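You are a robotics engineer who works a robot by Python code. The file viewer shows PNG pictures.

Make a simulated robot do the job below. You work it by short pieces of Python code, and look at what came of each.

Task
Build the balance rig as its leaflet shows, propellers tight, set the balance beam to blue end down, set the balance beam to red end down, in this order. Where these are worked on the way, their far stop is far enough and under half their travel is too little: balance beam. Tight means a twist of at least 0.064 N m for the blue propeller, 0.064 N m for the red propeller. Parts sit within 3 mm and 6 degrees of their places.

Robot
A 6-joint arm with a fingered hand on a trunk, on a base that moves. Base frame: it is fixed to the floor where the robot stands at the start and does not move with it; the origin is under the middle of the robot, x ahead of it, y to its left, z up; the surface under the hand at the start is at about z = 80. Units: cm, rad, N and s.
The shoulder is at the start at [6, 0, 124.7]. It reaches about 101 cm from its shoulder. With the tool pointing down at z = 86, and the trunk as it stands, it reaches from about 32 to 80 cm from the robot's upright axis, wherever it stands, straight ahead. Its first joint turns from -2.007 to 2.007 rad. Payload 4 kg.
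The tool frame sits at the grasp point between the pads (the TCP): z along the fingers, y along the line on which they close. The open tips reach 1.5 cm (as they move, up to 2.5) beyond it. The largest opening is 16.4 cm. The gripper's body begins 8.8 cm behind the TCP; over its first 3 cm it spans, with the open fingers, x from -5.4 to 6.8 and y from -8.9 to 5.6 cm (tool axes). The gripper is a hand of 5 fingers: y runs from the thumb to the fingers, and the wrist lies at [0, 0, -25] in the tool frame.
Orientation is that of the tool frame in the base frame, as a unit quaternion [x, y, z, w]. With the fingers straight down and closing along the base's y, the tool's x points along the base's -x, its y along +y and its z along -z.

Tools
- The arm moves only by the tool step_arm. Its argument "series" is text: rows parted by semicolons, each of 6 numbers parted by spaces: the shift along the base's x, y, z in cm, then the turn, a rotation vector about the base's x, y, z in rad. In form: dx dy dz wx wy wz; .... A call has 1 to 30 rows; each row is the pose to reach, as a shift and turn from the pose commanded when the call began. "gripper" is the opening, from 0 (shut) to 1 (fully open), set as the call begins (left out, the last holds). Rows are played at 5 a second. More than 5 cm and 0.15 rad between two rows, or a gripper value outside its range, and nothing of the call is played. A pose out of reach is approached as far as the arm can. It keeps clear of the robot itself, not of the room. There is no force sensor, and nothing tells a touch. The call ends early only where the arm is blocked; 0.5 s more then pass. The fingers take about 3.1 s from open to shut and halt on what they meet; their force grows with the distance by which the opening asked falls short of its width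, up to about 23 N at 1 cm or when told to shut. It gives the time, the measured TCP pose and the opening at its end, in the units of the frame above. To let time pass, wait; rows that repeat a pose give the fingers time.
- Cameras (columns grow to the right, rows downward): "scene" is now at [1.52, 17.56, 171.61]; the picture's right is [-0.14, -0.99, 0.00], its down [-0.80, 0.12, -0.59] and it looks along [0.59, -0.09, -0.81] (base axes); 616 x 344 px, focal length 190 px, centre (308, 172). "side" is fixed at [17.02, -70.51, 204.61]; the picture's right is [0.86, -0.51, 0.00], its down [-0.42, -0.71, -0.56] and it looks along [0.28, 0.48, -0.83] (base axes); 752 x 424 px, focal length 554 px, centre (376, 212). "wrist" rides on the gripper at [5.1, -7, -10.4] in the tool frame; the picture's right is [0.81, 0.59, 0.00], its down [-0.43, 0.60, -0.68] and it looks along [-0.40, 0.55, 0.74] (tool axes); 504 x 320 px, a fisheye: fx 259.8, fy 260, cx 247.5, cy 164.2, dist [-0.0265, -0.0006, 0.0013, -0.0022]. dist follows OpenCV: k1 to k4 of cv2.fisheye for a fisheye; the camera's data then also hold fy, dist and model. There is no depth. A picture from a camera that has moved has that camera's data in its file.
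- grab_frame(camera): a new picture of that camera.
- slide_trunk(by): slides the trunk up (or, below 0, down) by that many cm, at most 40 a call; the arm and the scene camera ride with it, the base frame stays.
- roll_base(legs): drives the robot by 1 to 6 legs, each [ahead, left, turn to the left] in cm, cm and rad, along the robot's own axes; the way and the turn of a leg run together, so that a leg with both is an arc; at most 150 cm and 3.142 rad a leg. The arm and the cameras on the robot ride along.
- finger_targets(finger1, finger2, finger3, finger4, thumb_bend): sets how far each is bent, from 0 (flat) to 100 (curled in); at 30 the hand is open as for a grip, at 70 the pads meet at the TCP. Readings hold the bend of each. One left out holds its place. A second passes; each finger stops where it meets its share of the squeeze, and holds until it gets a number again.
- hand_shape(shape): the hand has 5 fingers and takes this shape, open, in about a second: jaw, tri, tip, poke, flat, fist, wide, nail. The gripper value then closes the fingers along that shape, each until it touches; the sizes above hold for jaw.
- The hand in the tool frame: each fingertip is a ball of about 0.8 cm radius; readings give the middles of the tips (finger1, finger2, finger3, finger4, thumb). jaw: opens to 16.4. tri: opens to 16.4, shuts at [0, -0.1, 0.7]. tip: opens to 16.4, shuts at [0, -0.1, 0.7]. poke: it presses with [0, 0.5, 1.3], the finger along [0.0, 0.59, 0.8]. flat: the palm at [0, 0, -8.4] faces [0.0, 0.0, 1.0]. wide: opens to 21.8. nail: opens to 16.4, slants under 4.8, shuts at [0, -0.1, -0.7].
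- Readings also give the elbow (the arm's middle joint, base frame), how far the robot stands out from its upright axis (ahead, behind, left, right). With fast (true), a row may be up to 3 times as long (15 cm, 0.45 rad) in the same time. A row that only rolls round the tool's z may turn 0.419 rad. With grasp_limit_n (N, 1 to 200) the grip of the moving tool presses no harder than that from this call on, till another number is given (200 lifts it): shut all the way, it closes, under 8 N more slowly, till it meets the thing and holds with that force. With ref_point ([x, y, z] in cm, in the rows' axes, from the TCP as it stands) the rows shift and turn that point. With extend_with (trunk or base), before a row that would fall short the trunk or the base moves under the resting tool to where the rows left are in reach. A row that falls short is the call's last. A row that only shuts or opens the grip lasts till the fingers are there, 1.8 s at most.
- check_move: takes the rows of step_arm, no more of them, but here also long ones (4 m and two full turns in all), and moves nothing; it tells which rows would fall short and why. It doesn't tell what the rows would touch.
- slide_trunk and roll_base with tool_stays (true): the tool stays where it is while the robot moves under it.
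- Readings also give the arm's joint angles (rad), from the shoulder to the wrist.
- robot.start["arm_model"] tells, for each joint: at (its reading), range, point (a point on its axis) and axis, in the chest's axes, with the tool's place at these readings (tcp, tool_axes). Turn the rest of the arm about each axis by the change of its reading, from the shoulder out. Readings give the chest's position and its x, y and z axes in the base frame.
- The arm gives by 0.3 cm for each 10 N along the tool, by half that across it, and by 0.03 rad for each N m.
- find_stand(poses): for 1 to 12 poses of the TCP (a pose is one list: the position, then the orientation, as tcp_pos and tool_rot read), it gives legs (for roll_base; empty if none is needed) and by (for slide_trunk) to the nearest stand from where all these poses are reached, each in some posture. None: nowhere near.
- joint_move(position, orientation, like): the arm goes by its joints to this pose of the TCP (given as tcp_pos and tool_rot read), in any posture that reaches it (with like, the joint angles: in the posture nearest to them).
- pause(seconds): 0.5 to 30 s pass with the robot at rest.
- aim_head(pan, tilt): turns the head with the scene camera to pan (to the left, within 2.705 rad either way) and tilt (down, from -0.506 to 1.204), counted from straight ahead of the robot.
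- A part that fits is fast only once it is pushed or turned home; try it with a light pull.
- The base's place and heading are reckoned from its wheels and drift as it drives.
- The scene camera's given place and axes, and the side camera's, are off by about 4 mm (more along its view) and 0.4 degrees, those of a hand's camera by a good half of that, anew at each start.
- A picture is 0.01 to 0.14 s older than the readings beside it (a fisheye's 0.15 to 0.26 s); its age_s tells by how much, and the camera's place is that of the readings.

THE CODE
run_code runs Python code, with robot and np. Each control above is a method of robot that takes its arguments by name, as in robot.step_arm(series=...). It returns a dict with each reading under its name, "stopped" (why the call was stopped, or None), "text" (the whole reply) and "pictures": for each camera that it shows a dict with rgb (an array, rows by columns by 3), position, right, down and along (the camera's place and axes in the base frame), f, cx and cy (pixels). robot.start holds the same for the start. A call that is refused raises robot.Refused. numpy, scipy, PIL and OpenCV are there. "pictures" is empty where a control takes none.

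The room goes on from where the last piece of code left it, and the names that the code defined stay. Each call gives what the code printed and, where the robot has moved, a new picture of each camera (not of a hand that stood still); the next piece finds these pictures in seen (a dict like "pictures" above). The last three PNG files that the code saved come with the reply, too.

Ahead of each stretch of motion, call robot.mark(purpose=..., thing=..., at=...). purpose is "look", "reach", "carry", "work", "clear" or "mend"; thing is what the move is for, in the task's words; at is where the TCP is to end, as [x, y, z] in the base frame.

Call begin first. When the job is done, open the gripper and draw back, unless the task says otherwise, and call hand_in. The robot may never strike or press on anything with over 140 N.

Request:
begin()

```text
The code runs in /workdir/runs/start0.
time: 0.0
tcp_pos: [50.27, -13.56, 113.95]
tool_rot: [0.0, 1.0, 0.0, -0.001]
opening: 16.4
shape: jaw
bend: [30.0, 30.0, 30.0, 30.0, 30.0]
fingertips: [[8.51, -2.81, 0.72], [5.22, 7.3, 0.69], [-5.34, 7.38, 0.68], [-8.45, -2.79, 0.65], [-0.01, -9.08, 0.71]]
joint angles: [0.298, 0.19, 0.0, 1.981, 0.0, 0.97, -1.869]
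elbow: [16.11, -3.22, 158.33]
trunk travel left (down, up): [-77.5, 21.5]
robot x, y, heading: [-0.11, -0.36, -0.001]
stands out: [59.8, 30.8, 30.8, 30.8]
chest position: [0.19, 0.11, 124.73]
chest axes: [[1.0, 0.0, -0.0011], [0.0, 1.0, -0.0004], [0.0011, 0.0004, 1.0]]
head pan, tilt: [-0.143, 0.937]
at 0 s; pictures: scene, wrist, side
```

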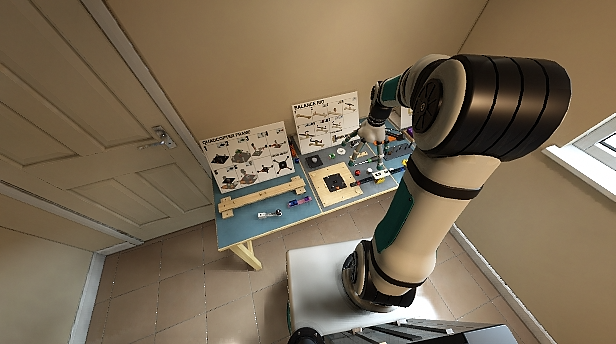

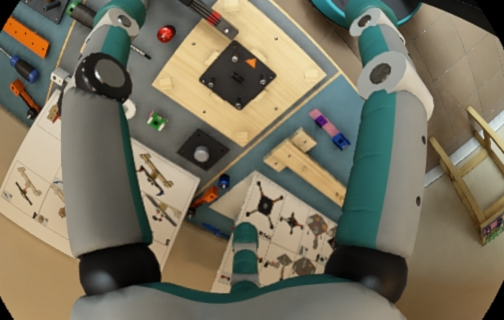

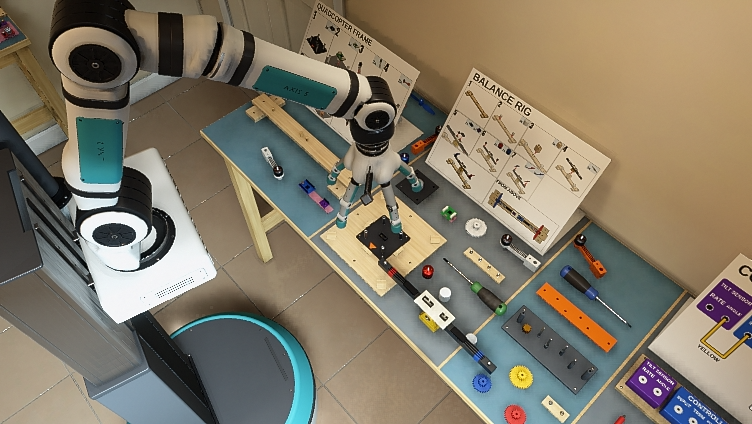

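```python
import cv2, os
from PIL import Image
print(robot.start.keys())
for k,v in robot.start.items():
    if k!='pictures': print(k, v)
P=robot.start['pictures']
for c,p in P.items():
    print(c,{k:v for k,v in p.items() if k!='rgb'}, p['rgb'].shape)
def save(img,name,box=None,s=3):
    if box is not None:
        img=img[box[1]:box[3],box[0]:box[2]]
    im=cv2.resize(img,None,fx=s,fy=s,interpolation=cv2.INTER_CUBIC)
    Image.fromarray(im).save(name)
save(P['side']['rgb'],'a.png',(410,50,630,270),5)
save(P['side']['rgb'],'b.png',(300,150,660,424),4)
save(P['scene']['rgb'],'c.png',(190,80,430,260),5)
```

```text
dict_keys(['stopped', 'text', 'time', 'tcp_pos', 'tool_rot', 'opening', 'shape', 'bend', 'fingertips', 'joint angles', 'elbow', 'trunk travel left (down, up)', 'robot x, y, heading', 'stands out', 'chest position', 'chest axes', 'head pan, tilt', 'pictures', 'arm_model'])
stopped None
text time: 0.0
tcp_pos: [50.27, -13.56, 113.95]
tool_rot: [0.0, 1.0, 0.0, -0.001]
opening: 16.4
shape: jaw
bend: [30.0, 30.0, 30.0, 30.0, 30.0]
fingertips: [[8.51, -2.81, 0.72], [5.22, 7.3, 0.69], [-5.34, 7.38, 0.68], [-8.45, -2.79, 0.65], [-0.01, -9.08, 0.71]]
joint angles: [0.298, 0.19, 0.0, 1.981, 0.0, 0.97, -1.869]
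elbow: [16.11, -3.22, 158.33]
trunk travel left (down, up): [-77.5, 21.5]
robot x, y, heading: [-0.11, -0.36, -0.001]
stands out: [59.8, 30.8, 30.8, 30.8]
chest position: [0.19, 0.11, 124.73]
chest axes: [[1.0, 0.0, -0.0011], [0.0, 1.0, -0.0004], [0.0011, 0.0004, 1.0]]
head pan, tilt: [-0.143, 0.937]
time 0.0
tcp_pos [50.27, -13.56, 113.95]
tool_rot [0.0, 1.0, 0.0, -0.001]
opening 16.4
shape jaw
bend [30.0, 30.0, 30.0, 30.0, 30.0]
fingertips [[8.51, -2.81, 0.72], [5.22, 7.3, 0.69], [-5.34, 7.38, 0.68], [-8.45, -2.79, 0.65], [-0.01, -9.08, 0.71]]
joint angles [0.298, 0.19, 0.0, 1.981, 0.0, 0.97, -1.869]
elbow [16.11, -3.22, 158.33]
trunk travel left (down, up) [-77.5, 21.5]
robot x, y, heading [-0.11, -0.36, -0.001]
stands out [59.8, 30.8, 30.8, 30.8]
chest position [0.19, 0.11, 124.73]
chest axes [[1.0, 0.0, -0.0011], [0.0, 1.0, -0.0004], [0.0011, 0.0004, 1.0]]
head pan, tilt [-0.143, 0.937]
arm_model {'at': [0.29828, 0.18954, 0.0, 1.9813, -0.00017, 0.97075, -1.86907], 'range': [[-1.95477, 1.95477], [-0.31416, 2.70526], [0.0, 0.0], [0.03491, 2.56563], [-2.86234, 2.86234], [-1.41372, 1.41372], [-3.00197, 3.00197]], 'point': [[5.88, -0.05, -9.96], [5.87, -0.05, 0.04], [7.76, -0.64, 10.43], [15.84, -3.14, 33.96], [28.15, -6.93, 29.88], [49.86, -13.59, 14.38], [49.86, -13.59, 7.38]], 'axis': [[0.0011, 0.0004, -1.0], [0.2939, 0.9558, 0.0007], [0.0, 0.0, 0.0], [0.2939, 0.9558, 0.0007], [0.7895, -0.2423, -0.5639], [0.2938, 0.9559, 0.0006], [0.0011, 0.0003, -1.0]], 'slides': [False, False, False, False, False, False, False], 'tcp': [49.88, -13.58, -10.62], 'tool_axes': [[-1.0, 0.0, -0.0011], [0.0, 1.0, 0.0003], [0.0011, 0.0003, -1.0]]}
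scene {'position': array([  1.52,  17.56, 171.61]), 'right': array([-1.435e-01, -9.897e-01,  6.000e-04]), 'down': array([-0.7982,  0.1154, -0.5913]), 'along': array([ 0.5851, -0.0853, -0.8065]), 'f': 190.2, 'cx': 308.0, 'cy': 172.0, 'age_s': 0.033} (344, 616, 3)
wrist {'position': array([ 45.07, -20.54, 124.23]), 'right': array([-8.089e-01,  5.878e-01,  2.000e-04]), 'down': array([0.4328, 0.5953, 0.677 ]), 'along': array([ 0.3979,  0.5478, -0.7359]), 'f': 259.8, 'cx': 247.5, 'cy': 164.2, 'fy': 260.0, 'dist': array([-0.0265, -0.0006,  0.0013, -0.0022]), 'model': 'fisheye', 'age_s': 0.249} (320, 504, 3)
side {'position': array([ 17.02, -70.51, 204.61]), 'right': array([ 0.8617, -0.5074,  0.    ]), 'down': array([-0.4203, -0.7137, -0.5604]), 'along': array([ 0.2843,  0.4829, -0.8283]), 'f': 554.2, 'cx': 376.0, 'cy': 212.0, 'age_s': 0.064} (424, 752, 3)
at 0 s; pictures: a.png, b.png, c.png
```

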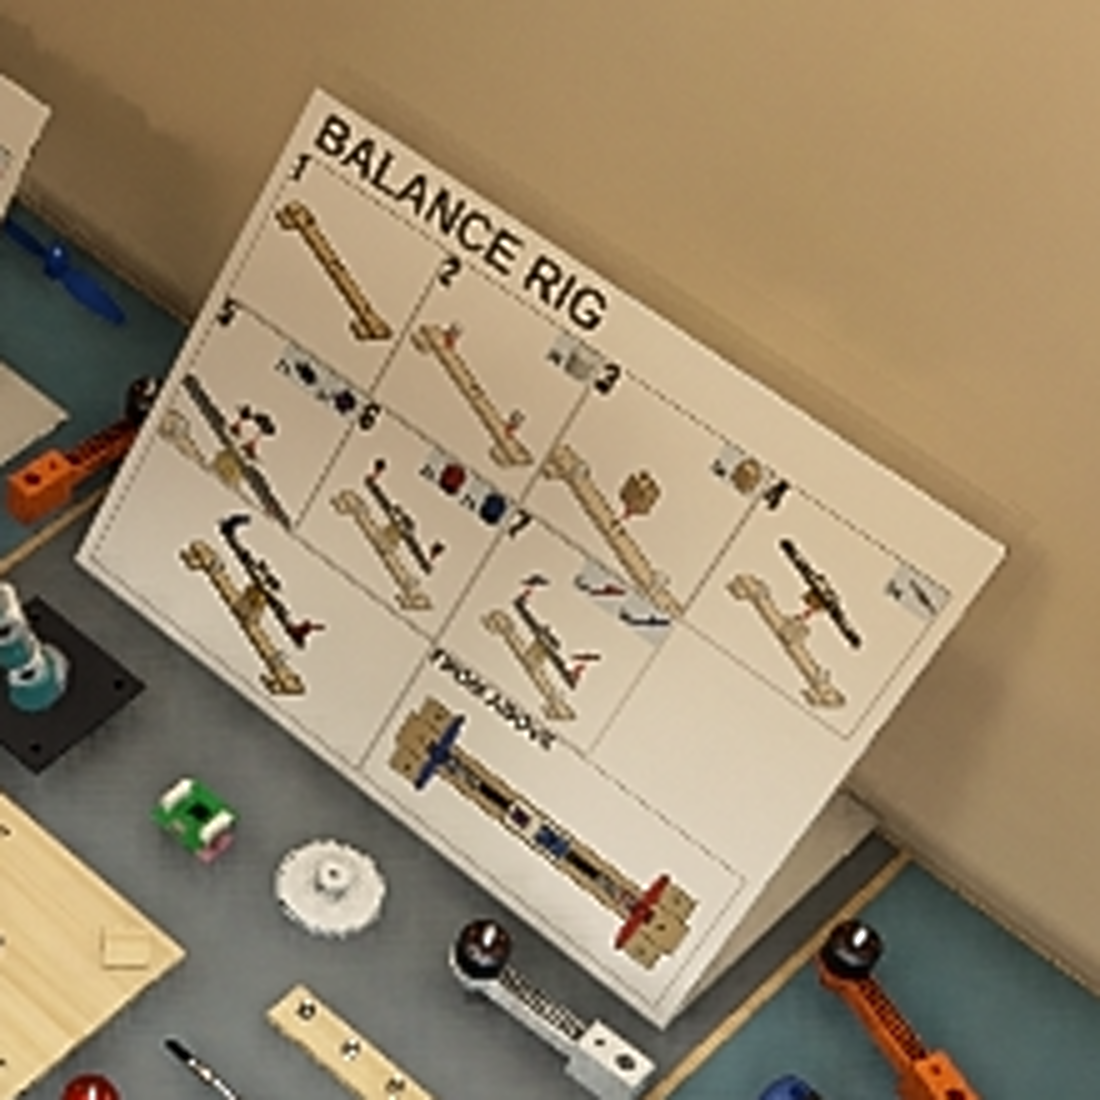

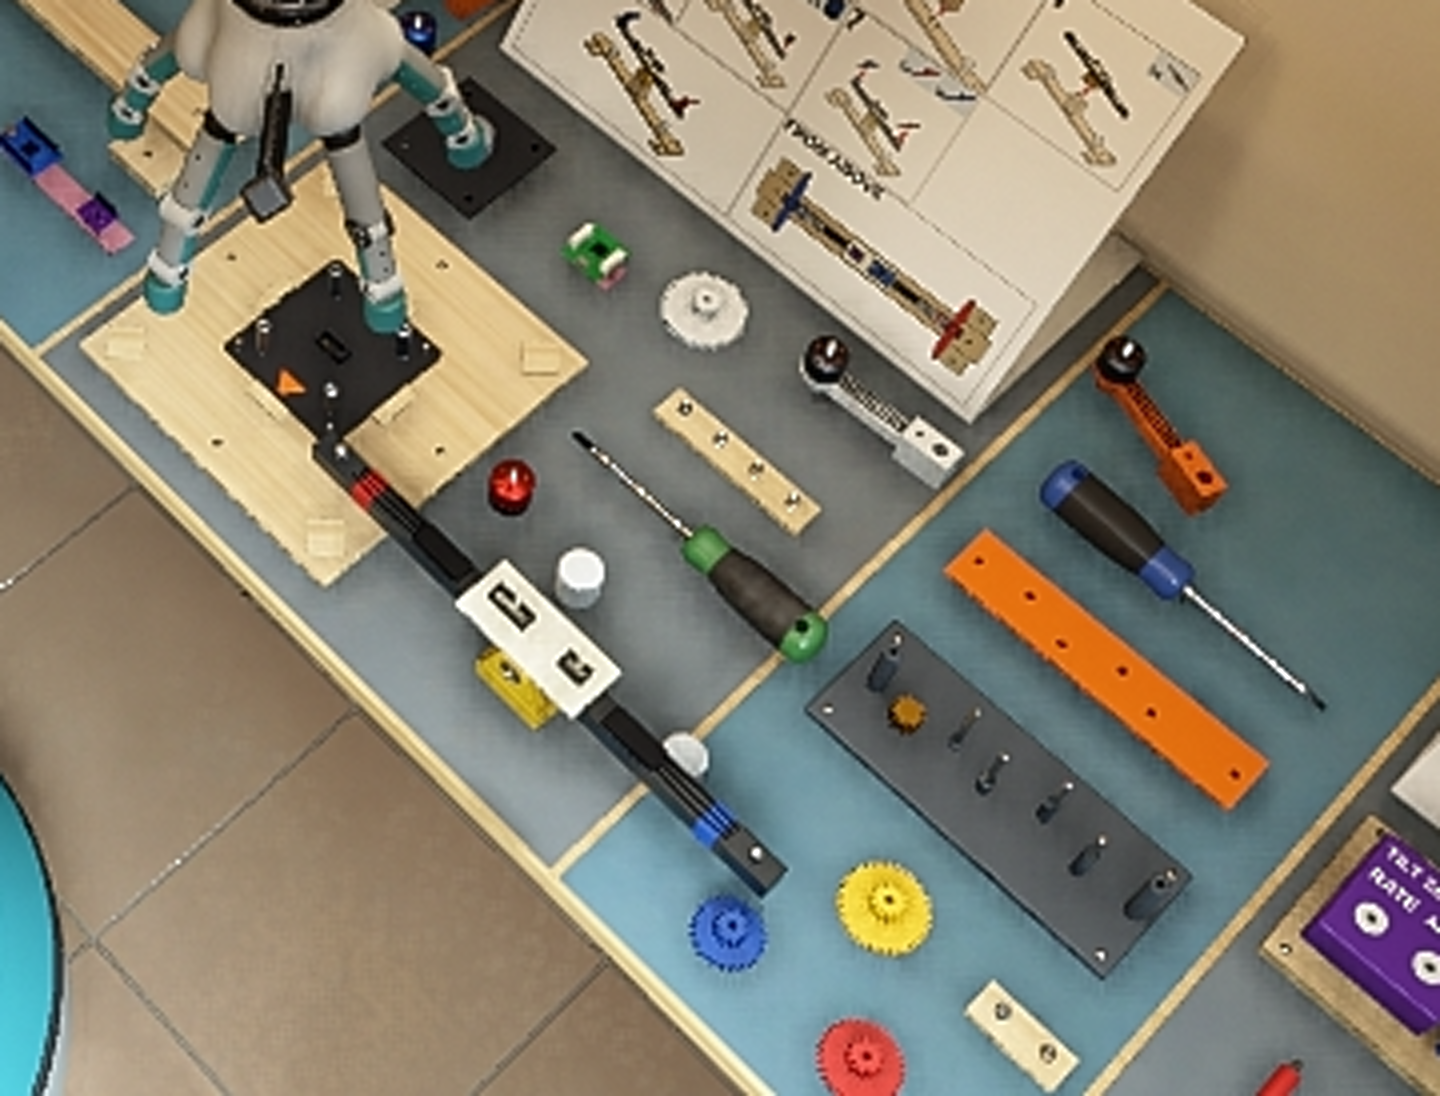

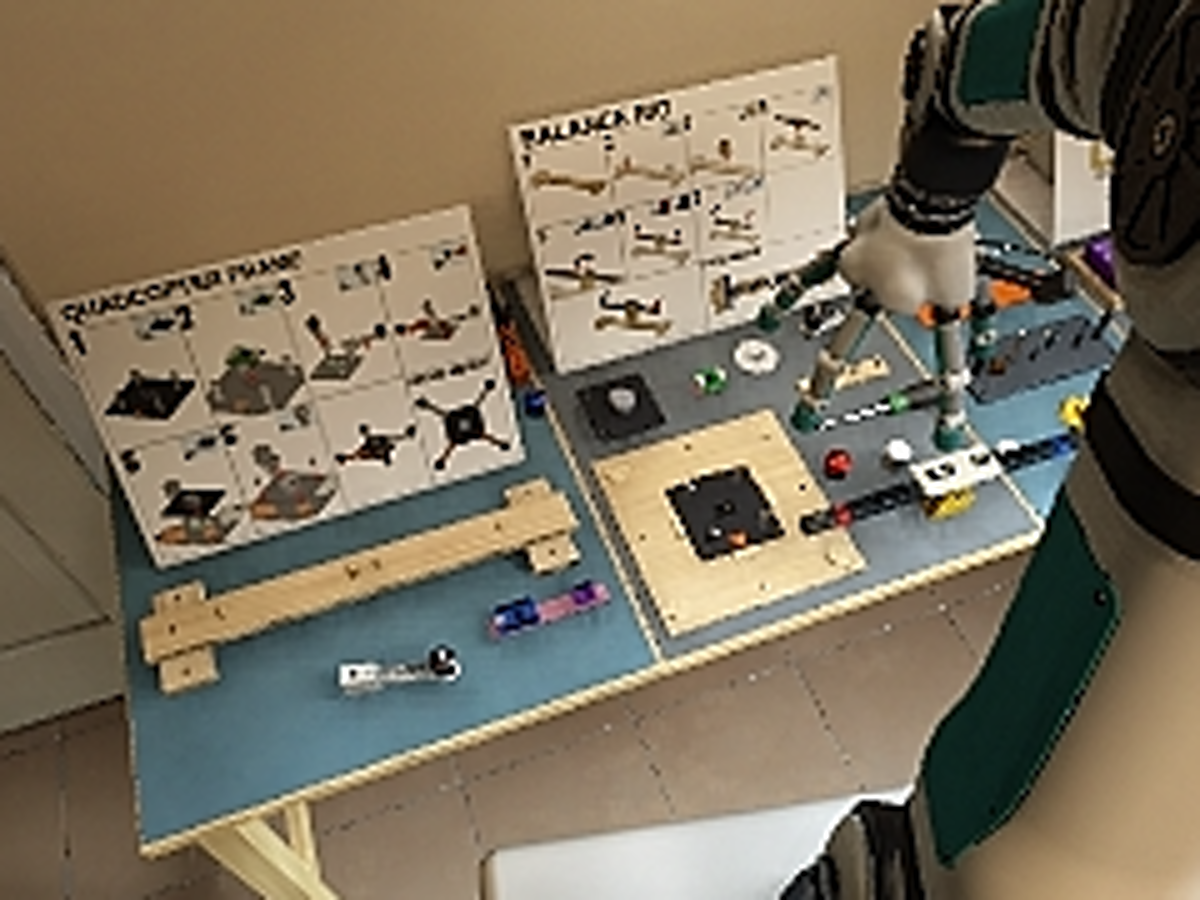

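```python
def grab(cam,n=1):
    ims=[]
    for i in range(n):
        r=robot.grab_frame(camera=cam)
        p=r['pictures'][cam]
        ims.append(p['rgb'].astype(np.float32))
    p=dict(p); p['rgb']=np.clip(np.mean(ims,0),0,255).astype(np.uint8); p['all']=ims
    return p
S0=grab('side',6); C0=grab('scene',6); W0=grab('wrist',6)
print(np.std(S0['all'],0).mean(), np.std(C0['all'],0).mean(), np.std(W0['all'],0).mean())
save(S0['rgb'],'a.png',None,2)
save(W0['rgb'],'b.png',None,3)
save(S0['rgb'],'c.png',(190,0,470,240),5)
```

```text
0.66142255 0.6534577 4.181257
at 0 s; pictures: a.png, b.png, c.png
```

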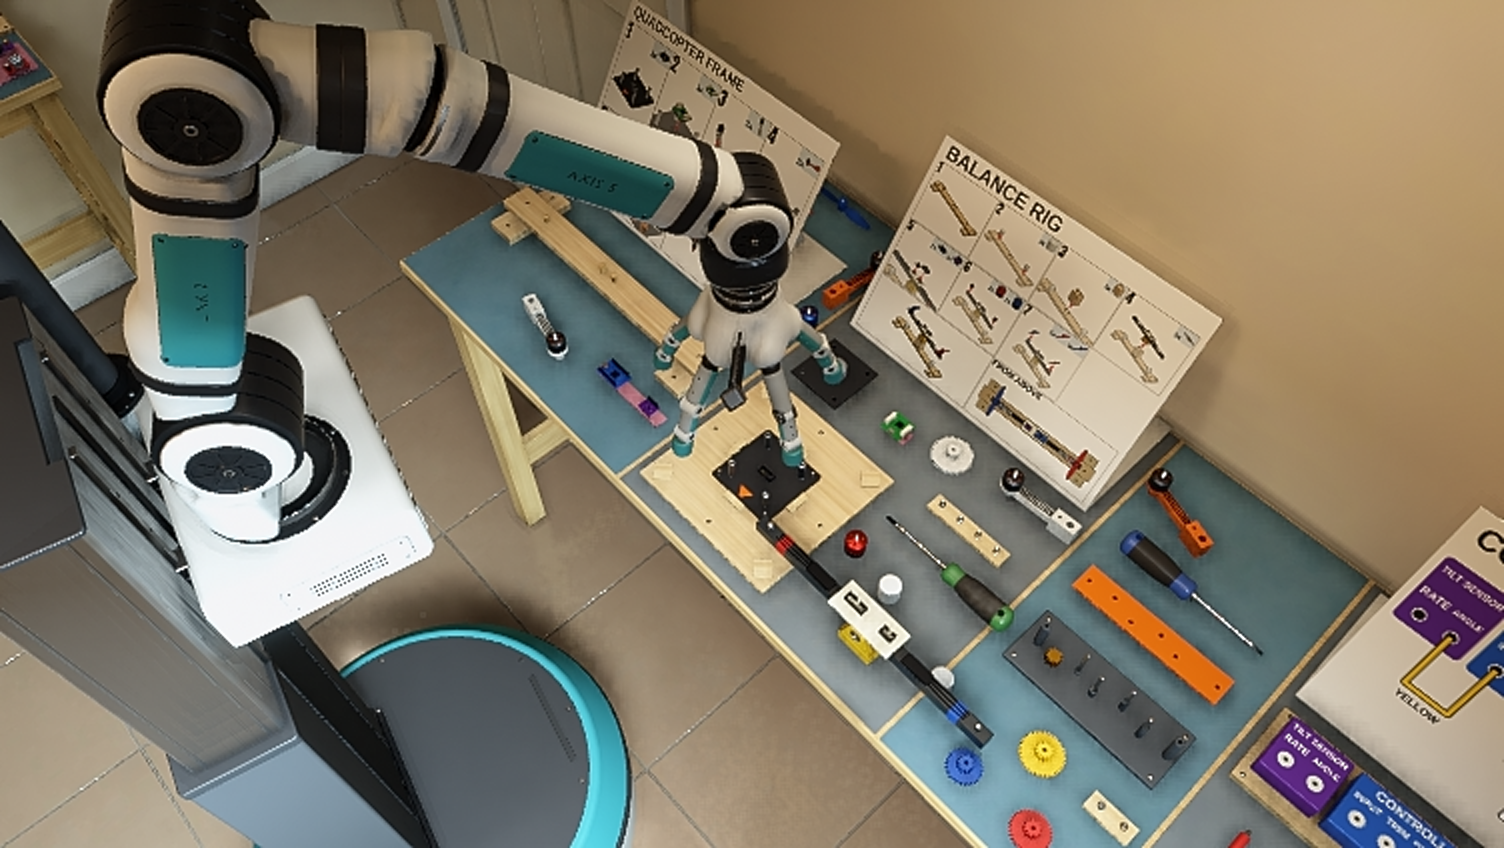

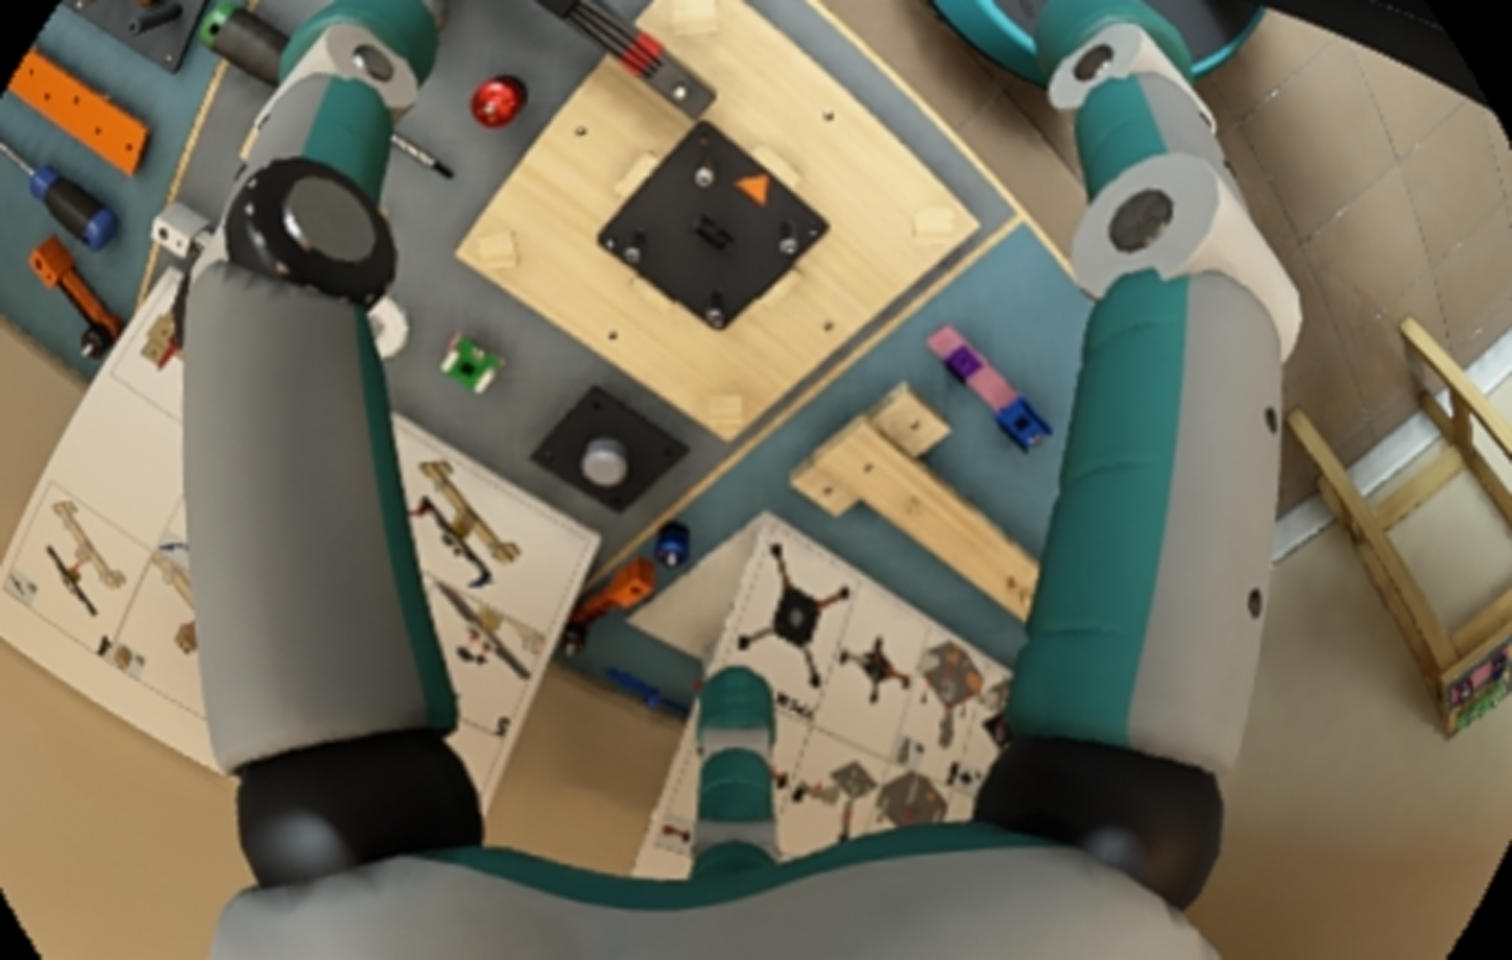

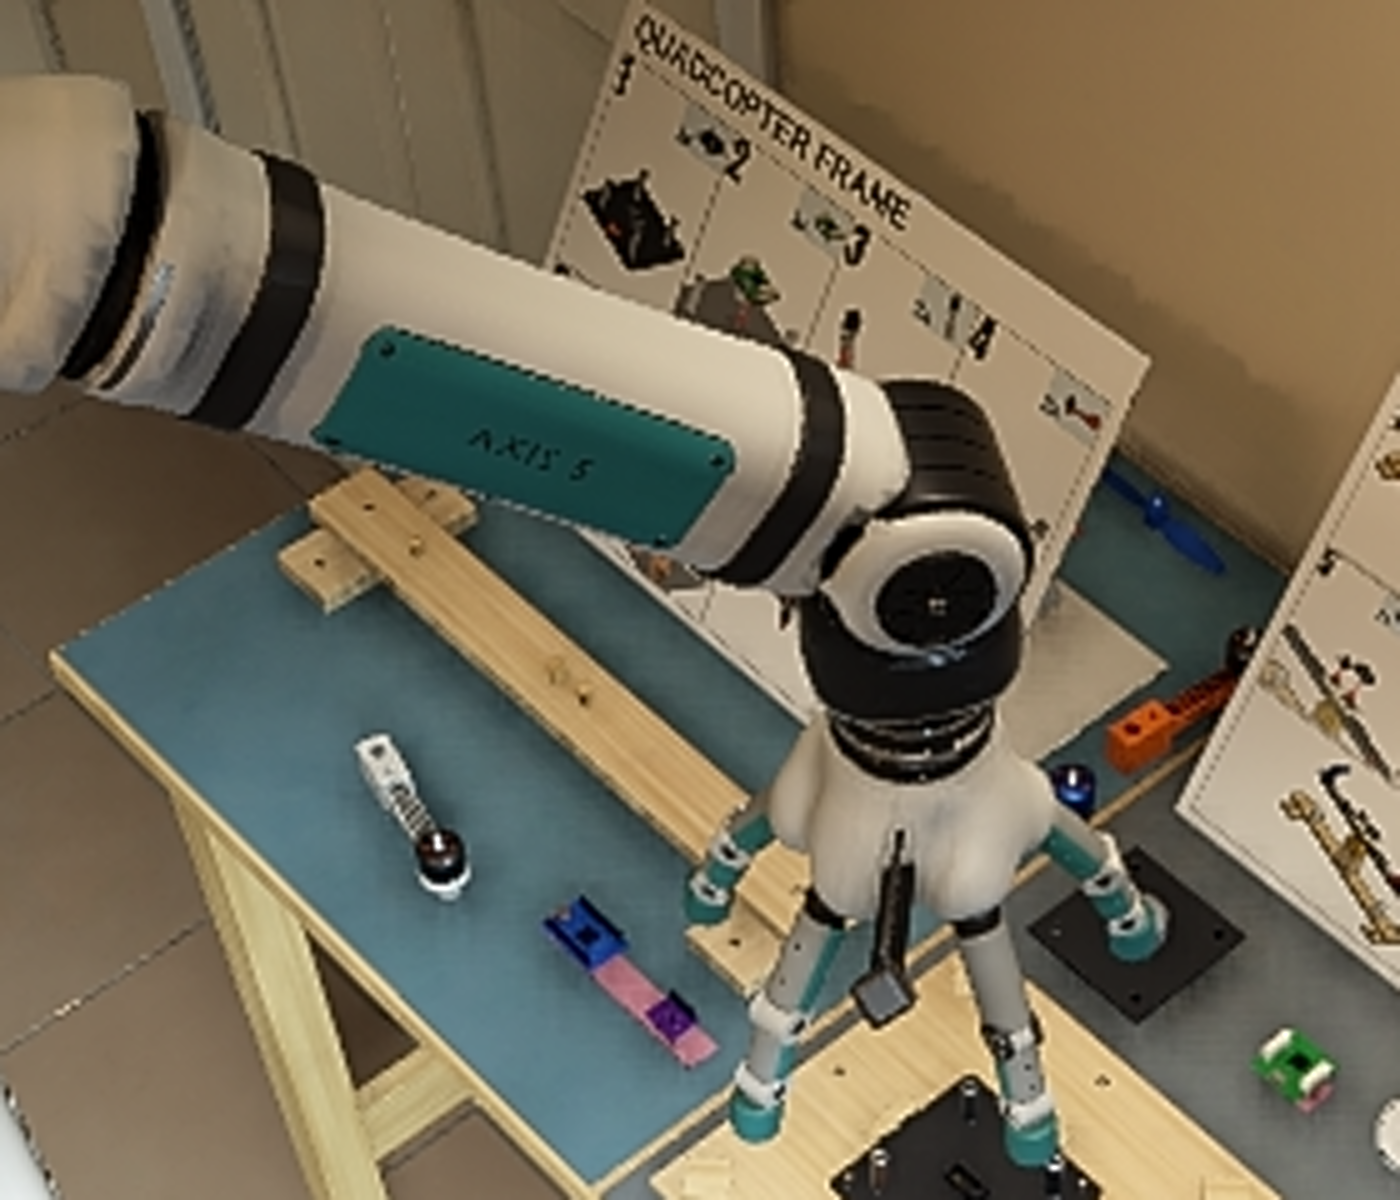

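```python
from scipy.spatial.transform import Rotation as Rot
from scipy.optimize import least_squares
def camR(p): return np.array([p['right'],p['down'],p['along']],float)
def proj(p,X):
    X=np.atleast_2d(np.array(X,float)); c=(X-p['position'])@camR(p).T
    if p.get('model')=='fisheye':
        r=np.hypot(c[:,0],c[:,1]); th=np.arctan2(r,c[:,2]); k=p['dist']
        td=th*(1+k[0]*th**2+k[1]*th**4+k[2]*th**6+k[3]*th**8)
        s=td/np.maximum(r,1e-9)
        return np.c_[p['f']*c[:,0]*s+p['cx'],p['fy']*c[:,1]*s+p['cy']]
    return np.c_[p['f']*c[:,0]/c[:,2]+p['cx'],p['f']*c[:,1]/c[:,2]+p['cy']]
def ray(p,uv):
    u,v=uv
    if p.get('model')=='fisheye':
        x=(u-p['cx'])/p['f']; y=(v-p['cy'])/p['fy']; td=np.hypot(x,y); th=td; k=p['dist']
        for i in range(20): th=td/(1+k[0]*th**2+k[1]*th**4+k[2]*th**6+k[3]*th**8)
        d=np.array([x/max(td,1e-9)*np.sin(th),y/max(td,1e-9)*np.sin(th),np.cos(th)])
    else: d=np.array([(u-p['cx'])/p['f'],(v-p['cy'])/p['f'],1])
    d=d@camR(p); return d/np.linalg.norm(d)
def onz(p,uv,z):
    d=ray(p,uv); return p['position']+d*(z-p['position'][2])/d[2]
def tri(obs):
    A=np.zeros((3,3));b=np.zeros(3)
    for p,uv in obs:
        d=ray(p,uv);M=np.eye(3)-np.outer(d,d);A+=M;b+=M@p['position']
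    X=np.linalg.solve(A,b)
    return X,[np.round(proj(p,X)[0]-uv,1) for p,uv in obs]
def ortho(p,x0,x1,y0,y1,z,ppc=20,grid=5):
    # up = +x, left = +y
    xs=np.arange(x1,x0,-1/ppc); ys=np.arange(y1,y0,-1/ppc)
    X,Y=np.meshgrid(xs,ys,indexing='ij')
    uv=proj(p,np.c_[X.ravel(),Y.ravel(),np.full(X.size,z)]).astype(np.float32)
    im=cv2.remap(p['rgb'],uv[:,0].reshape(X.shape),uv[:,1].reshape(X.shape),cv2.INTER_CUBIC)
    if grid:
        o=im.copy()
        for x in np.arange(np.ceil(x0/grid)*grid,x1,grid):
            r=int(round((x1-x)*ppc)); cv2.line(o,(0,r),(im.shape[1],r),(255,255,0),1); cv2.putText(im,'%g'%x,(2,r-2),0,0.45,(255,255,0),1);cv2.putText(o,'%g'%x,(2,r-2),0,0.45,(255,255,0),1)
        for y in np.arange(np.ceil(y0/grid)*grid,y1,grid):
            c=int(round((y1-y)*ppc)); cv2.line(o,(c,0),(c,im.shape[0]),(255,255,0),1); cv2.putText(im,'%g'%y,(c+2,12),0,0.45,(255,255,0),1);cv2.putText(o,'%g'%y,(c+2,12),0,0.45,(255,255,0),1)
        im=cv2.addWeighted(im,0.7,o,0.3,0)
    return im
def sv(im,name): Image.fromarray(im).save(name)
np.set_printoptions(precision=2,suppress=True)
src=np.float32([[410+318/5,50+88/5],[410+1006/5,50+548/5],[410+662/5,50+1028/5],[410+76/5,50+558/5]])-0.4
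Hm=cv2.getPerspectiveTransform(src,np.float32([[0,0],[1500,0],[1500,1150],[0,1150]]))
sv(cv2.warpPerspective(S0['rgb'],Hm,(1500,1150),flags=cv2.INTER_LANCZOS4),'a.png')
sv(ortho(S0,30,100,-70,60,80,12),'b.png')
sv(ortho(C0,30,100,-70,60,80,12),'c.png')
```

```text
at 0 s; pictures: a.png, b.png, c.png
```

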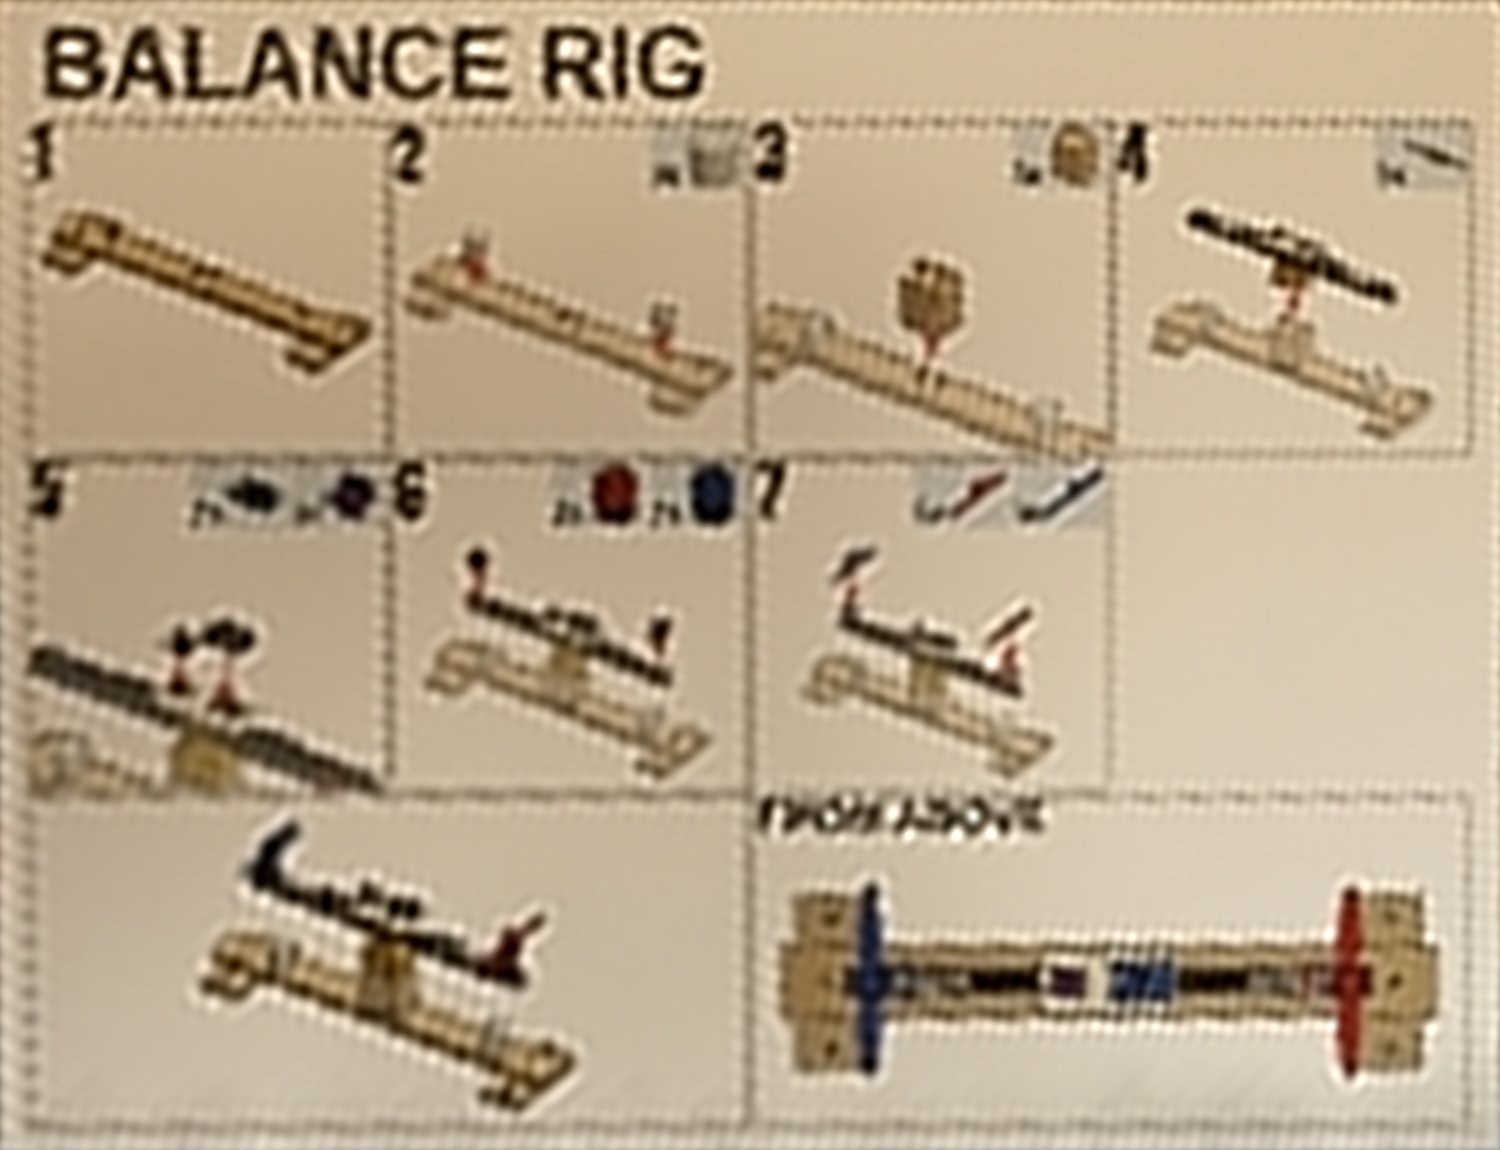

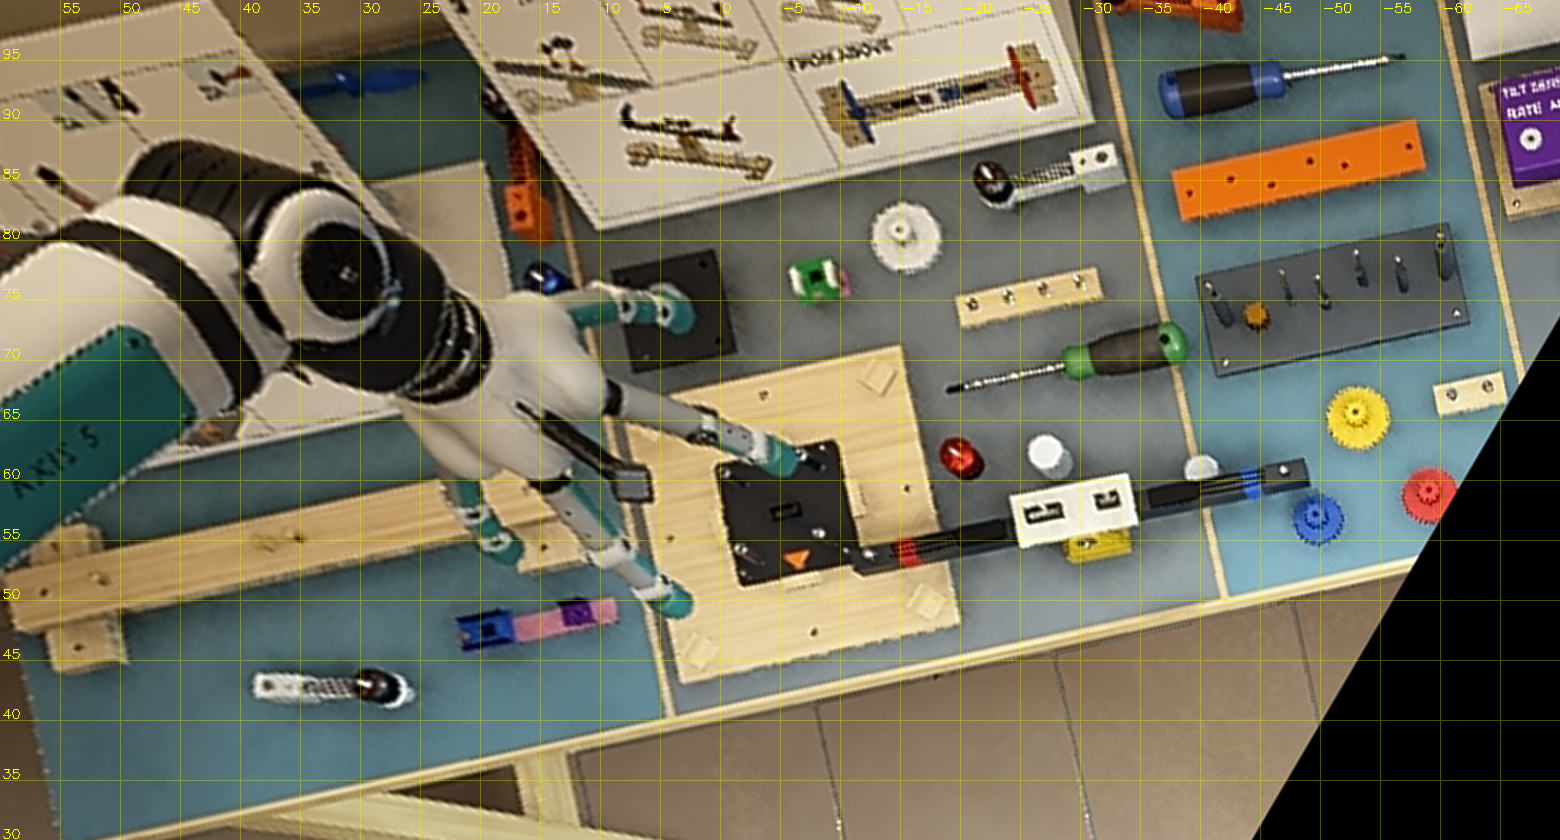

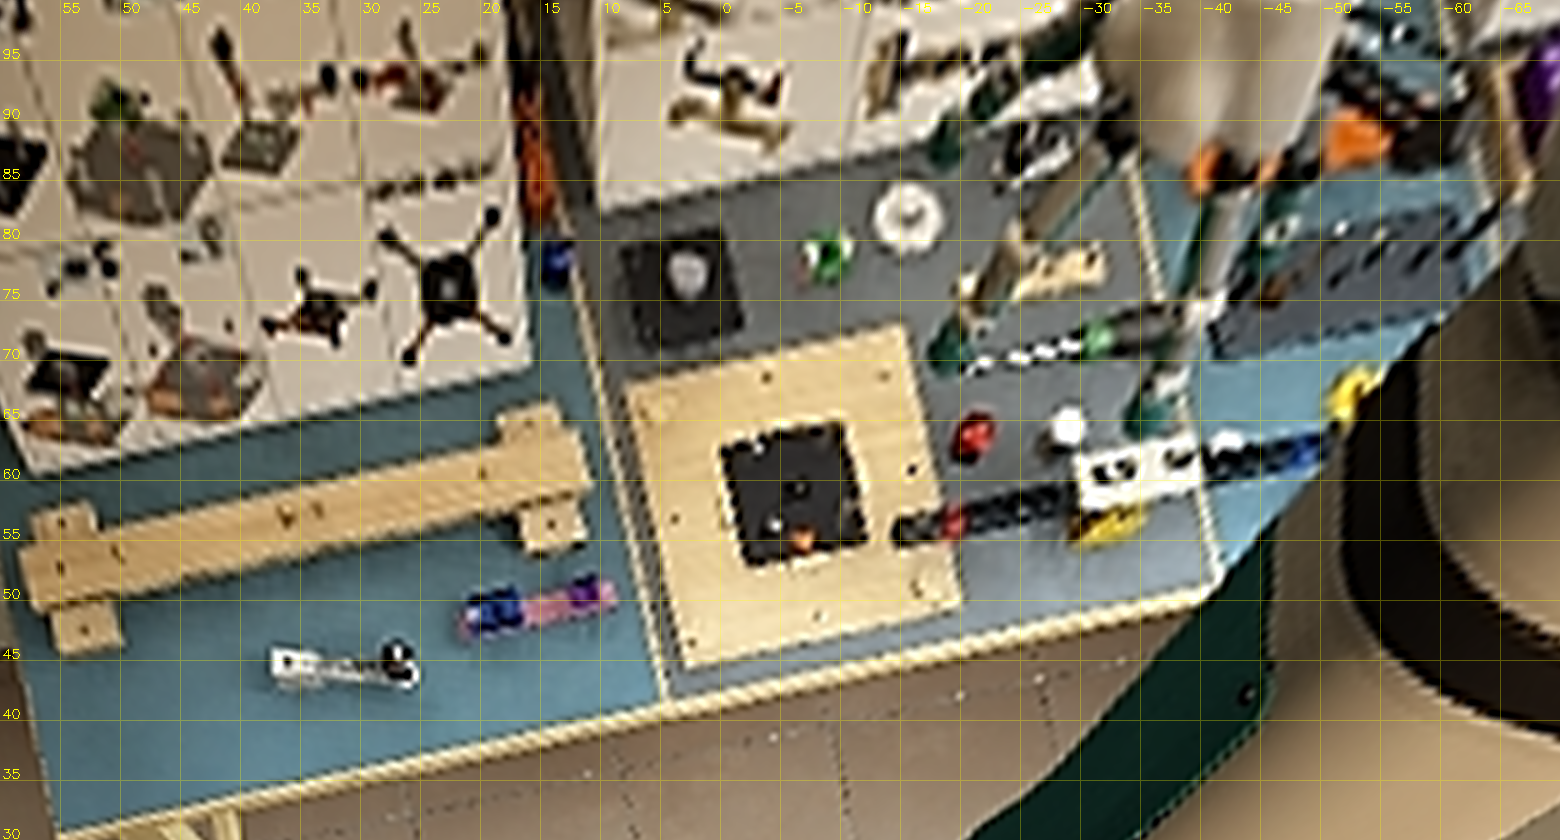

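```python
robot.mark(purpose="look",thing="tower of the balance rig",at=[50.27,-13.56,113.95])
r=robot.aim_head(pan=-0.95,tilt=0.75)
print(r['text'])
C1=grab('scene',3)
save(C1['rgb'],'a.png',None,2.5)
```

```text
time: 1.5
tcp_pos: [50.28, -13.6, 113.97]
tool_rot: [0.0, 1.0, -0.001, -0.001]
opening: 16.4
shape: jaw
bend: [30.0, 30.0, 30.0, 30.0, 30.0]
fingertips: [[8.51, -2.81, 0.72], [5.22, 7.3, 0.69], [-5.34, 7.38, 0.68], [-8.45, -2.79, 0.65], [-0.01, -9.08, 0.71]]
joint angles: [0.298, 0.19, 0.0, 1.979, -0.002, 0.972, -1.869]
elbow: [16.11, -3.22, 158.33]
trunk travel left (down, up): [-77.5, 21.5]
robot x, y, heading: [-0.11, -0.36, -0.001]
stands out: [59.8, 30.8, 30.8, 30.8]
chest position: [0.19, 0.11, 124.73]
chest axes: [[1.0, 0.0, -0.0011], [0.0, 1.0, -0.0004], [0.0011, 0.0004, 1.0]]
head pan, tilt: [-0.949, 0.75]
at 2 s; pictures: scene, wrist, side, a.png
```

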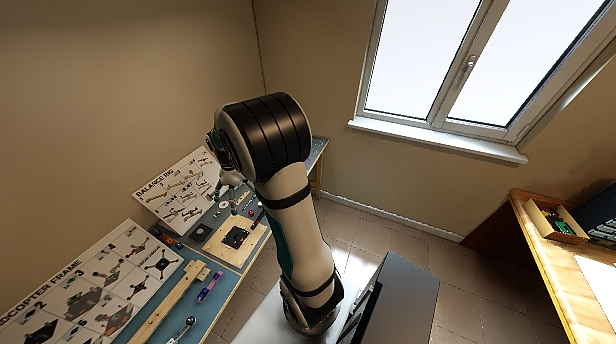

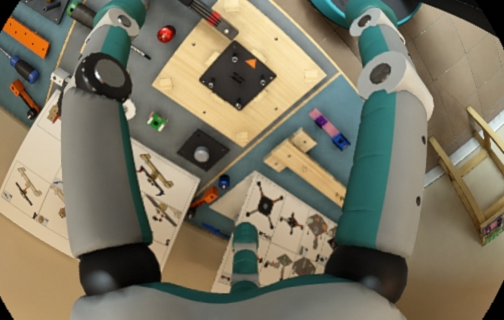

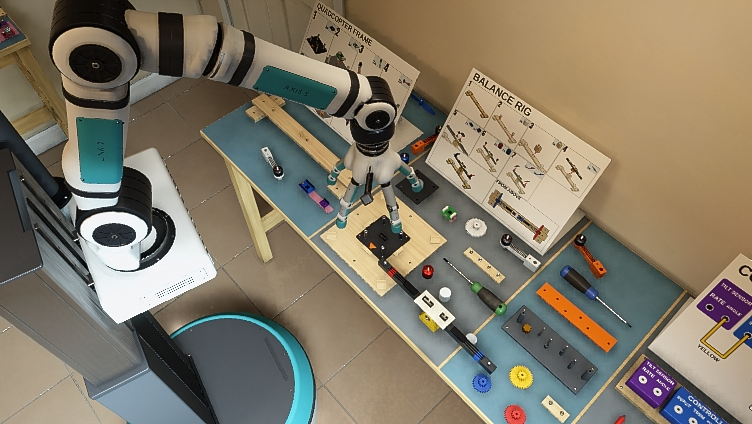

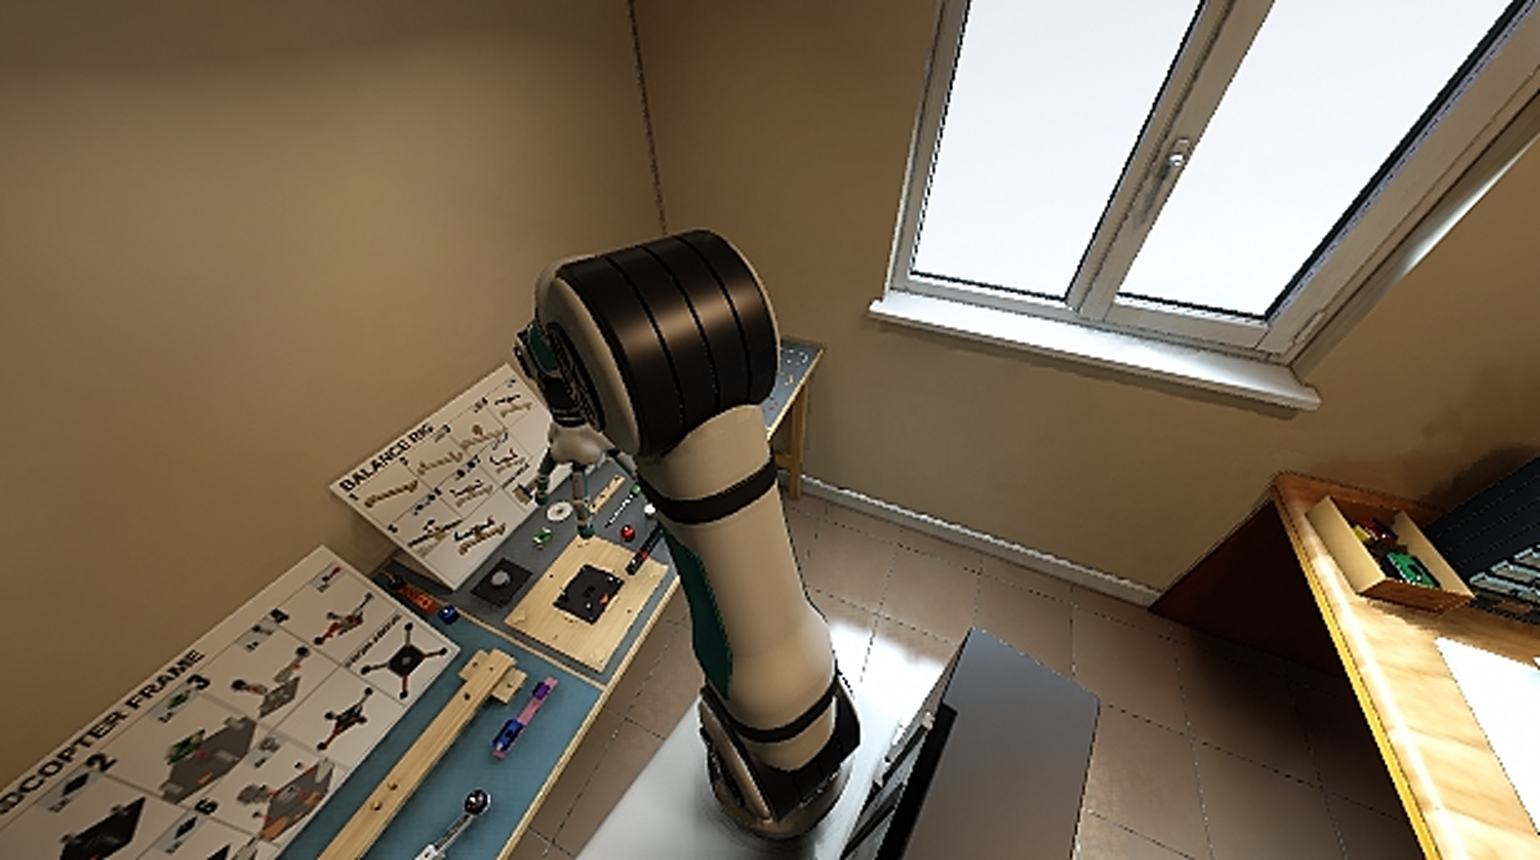

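```python
def savel(img,name,box,s):
    im=cv2.resize(img[box[1]:box[3],box[0]:box[2]],None,fx=s,fy=s,interpolation=cv2.INTER_LANCZOS4)
    sv(im,name)
savel(S0['rgb'],'a.png',(500,360,600,424),12)
savel(S0['rgb'],'b.png',(370,240,510,380),9)
savel(C1['rgb'],'c.png',(90,190,270,344),8)
```

```text
at 2 s; pictures: a.png, b.png, c.png
```

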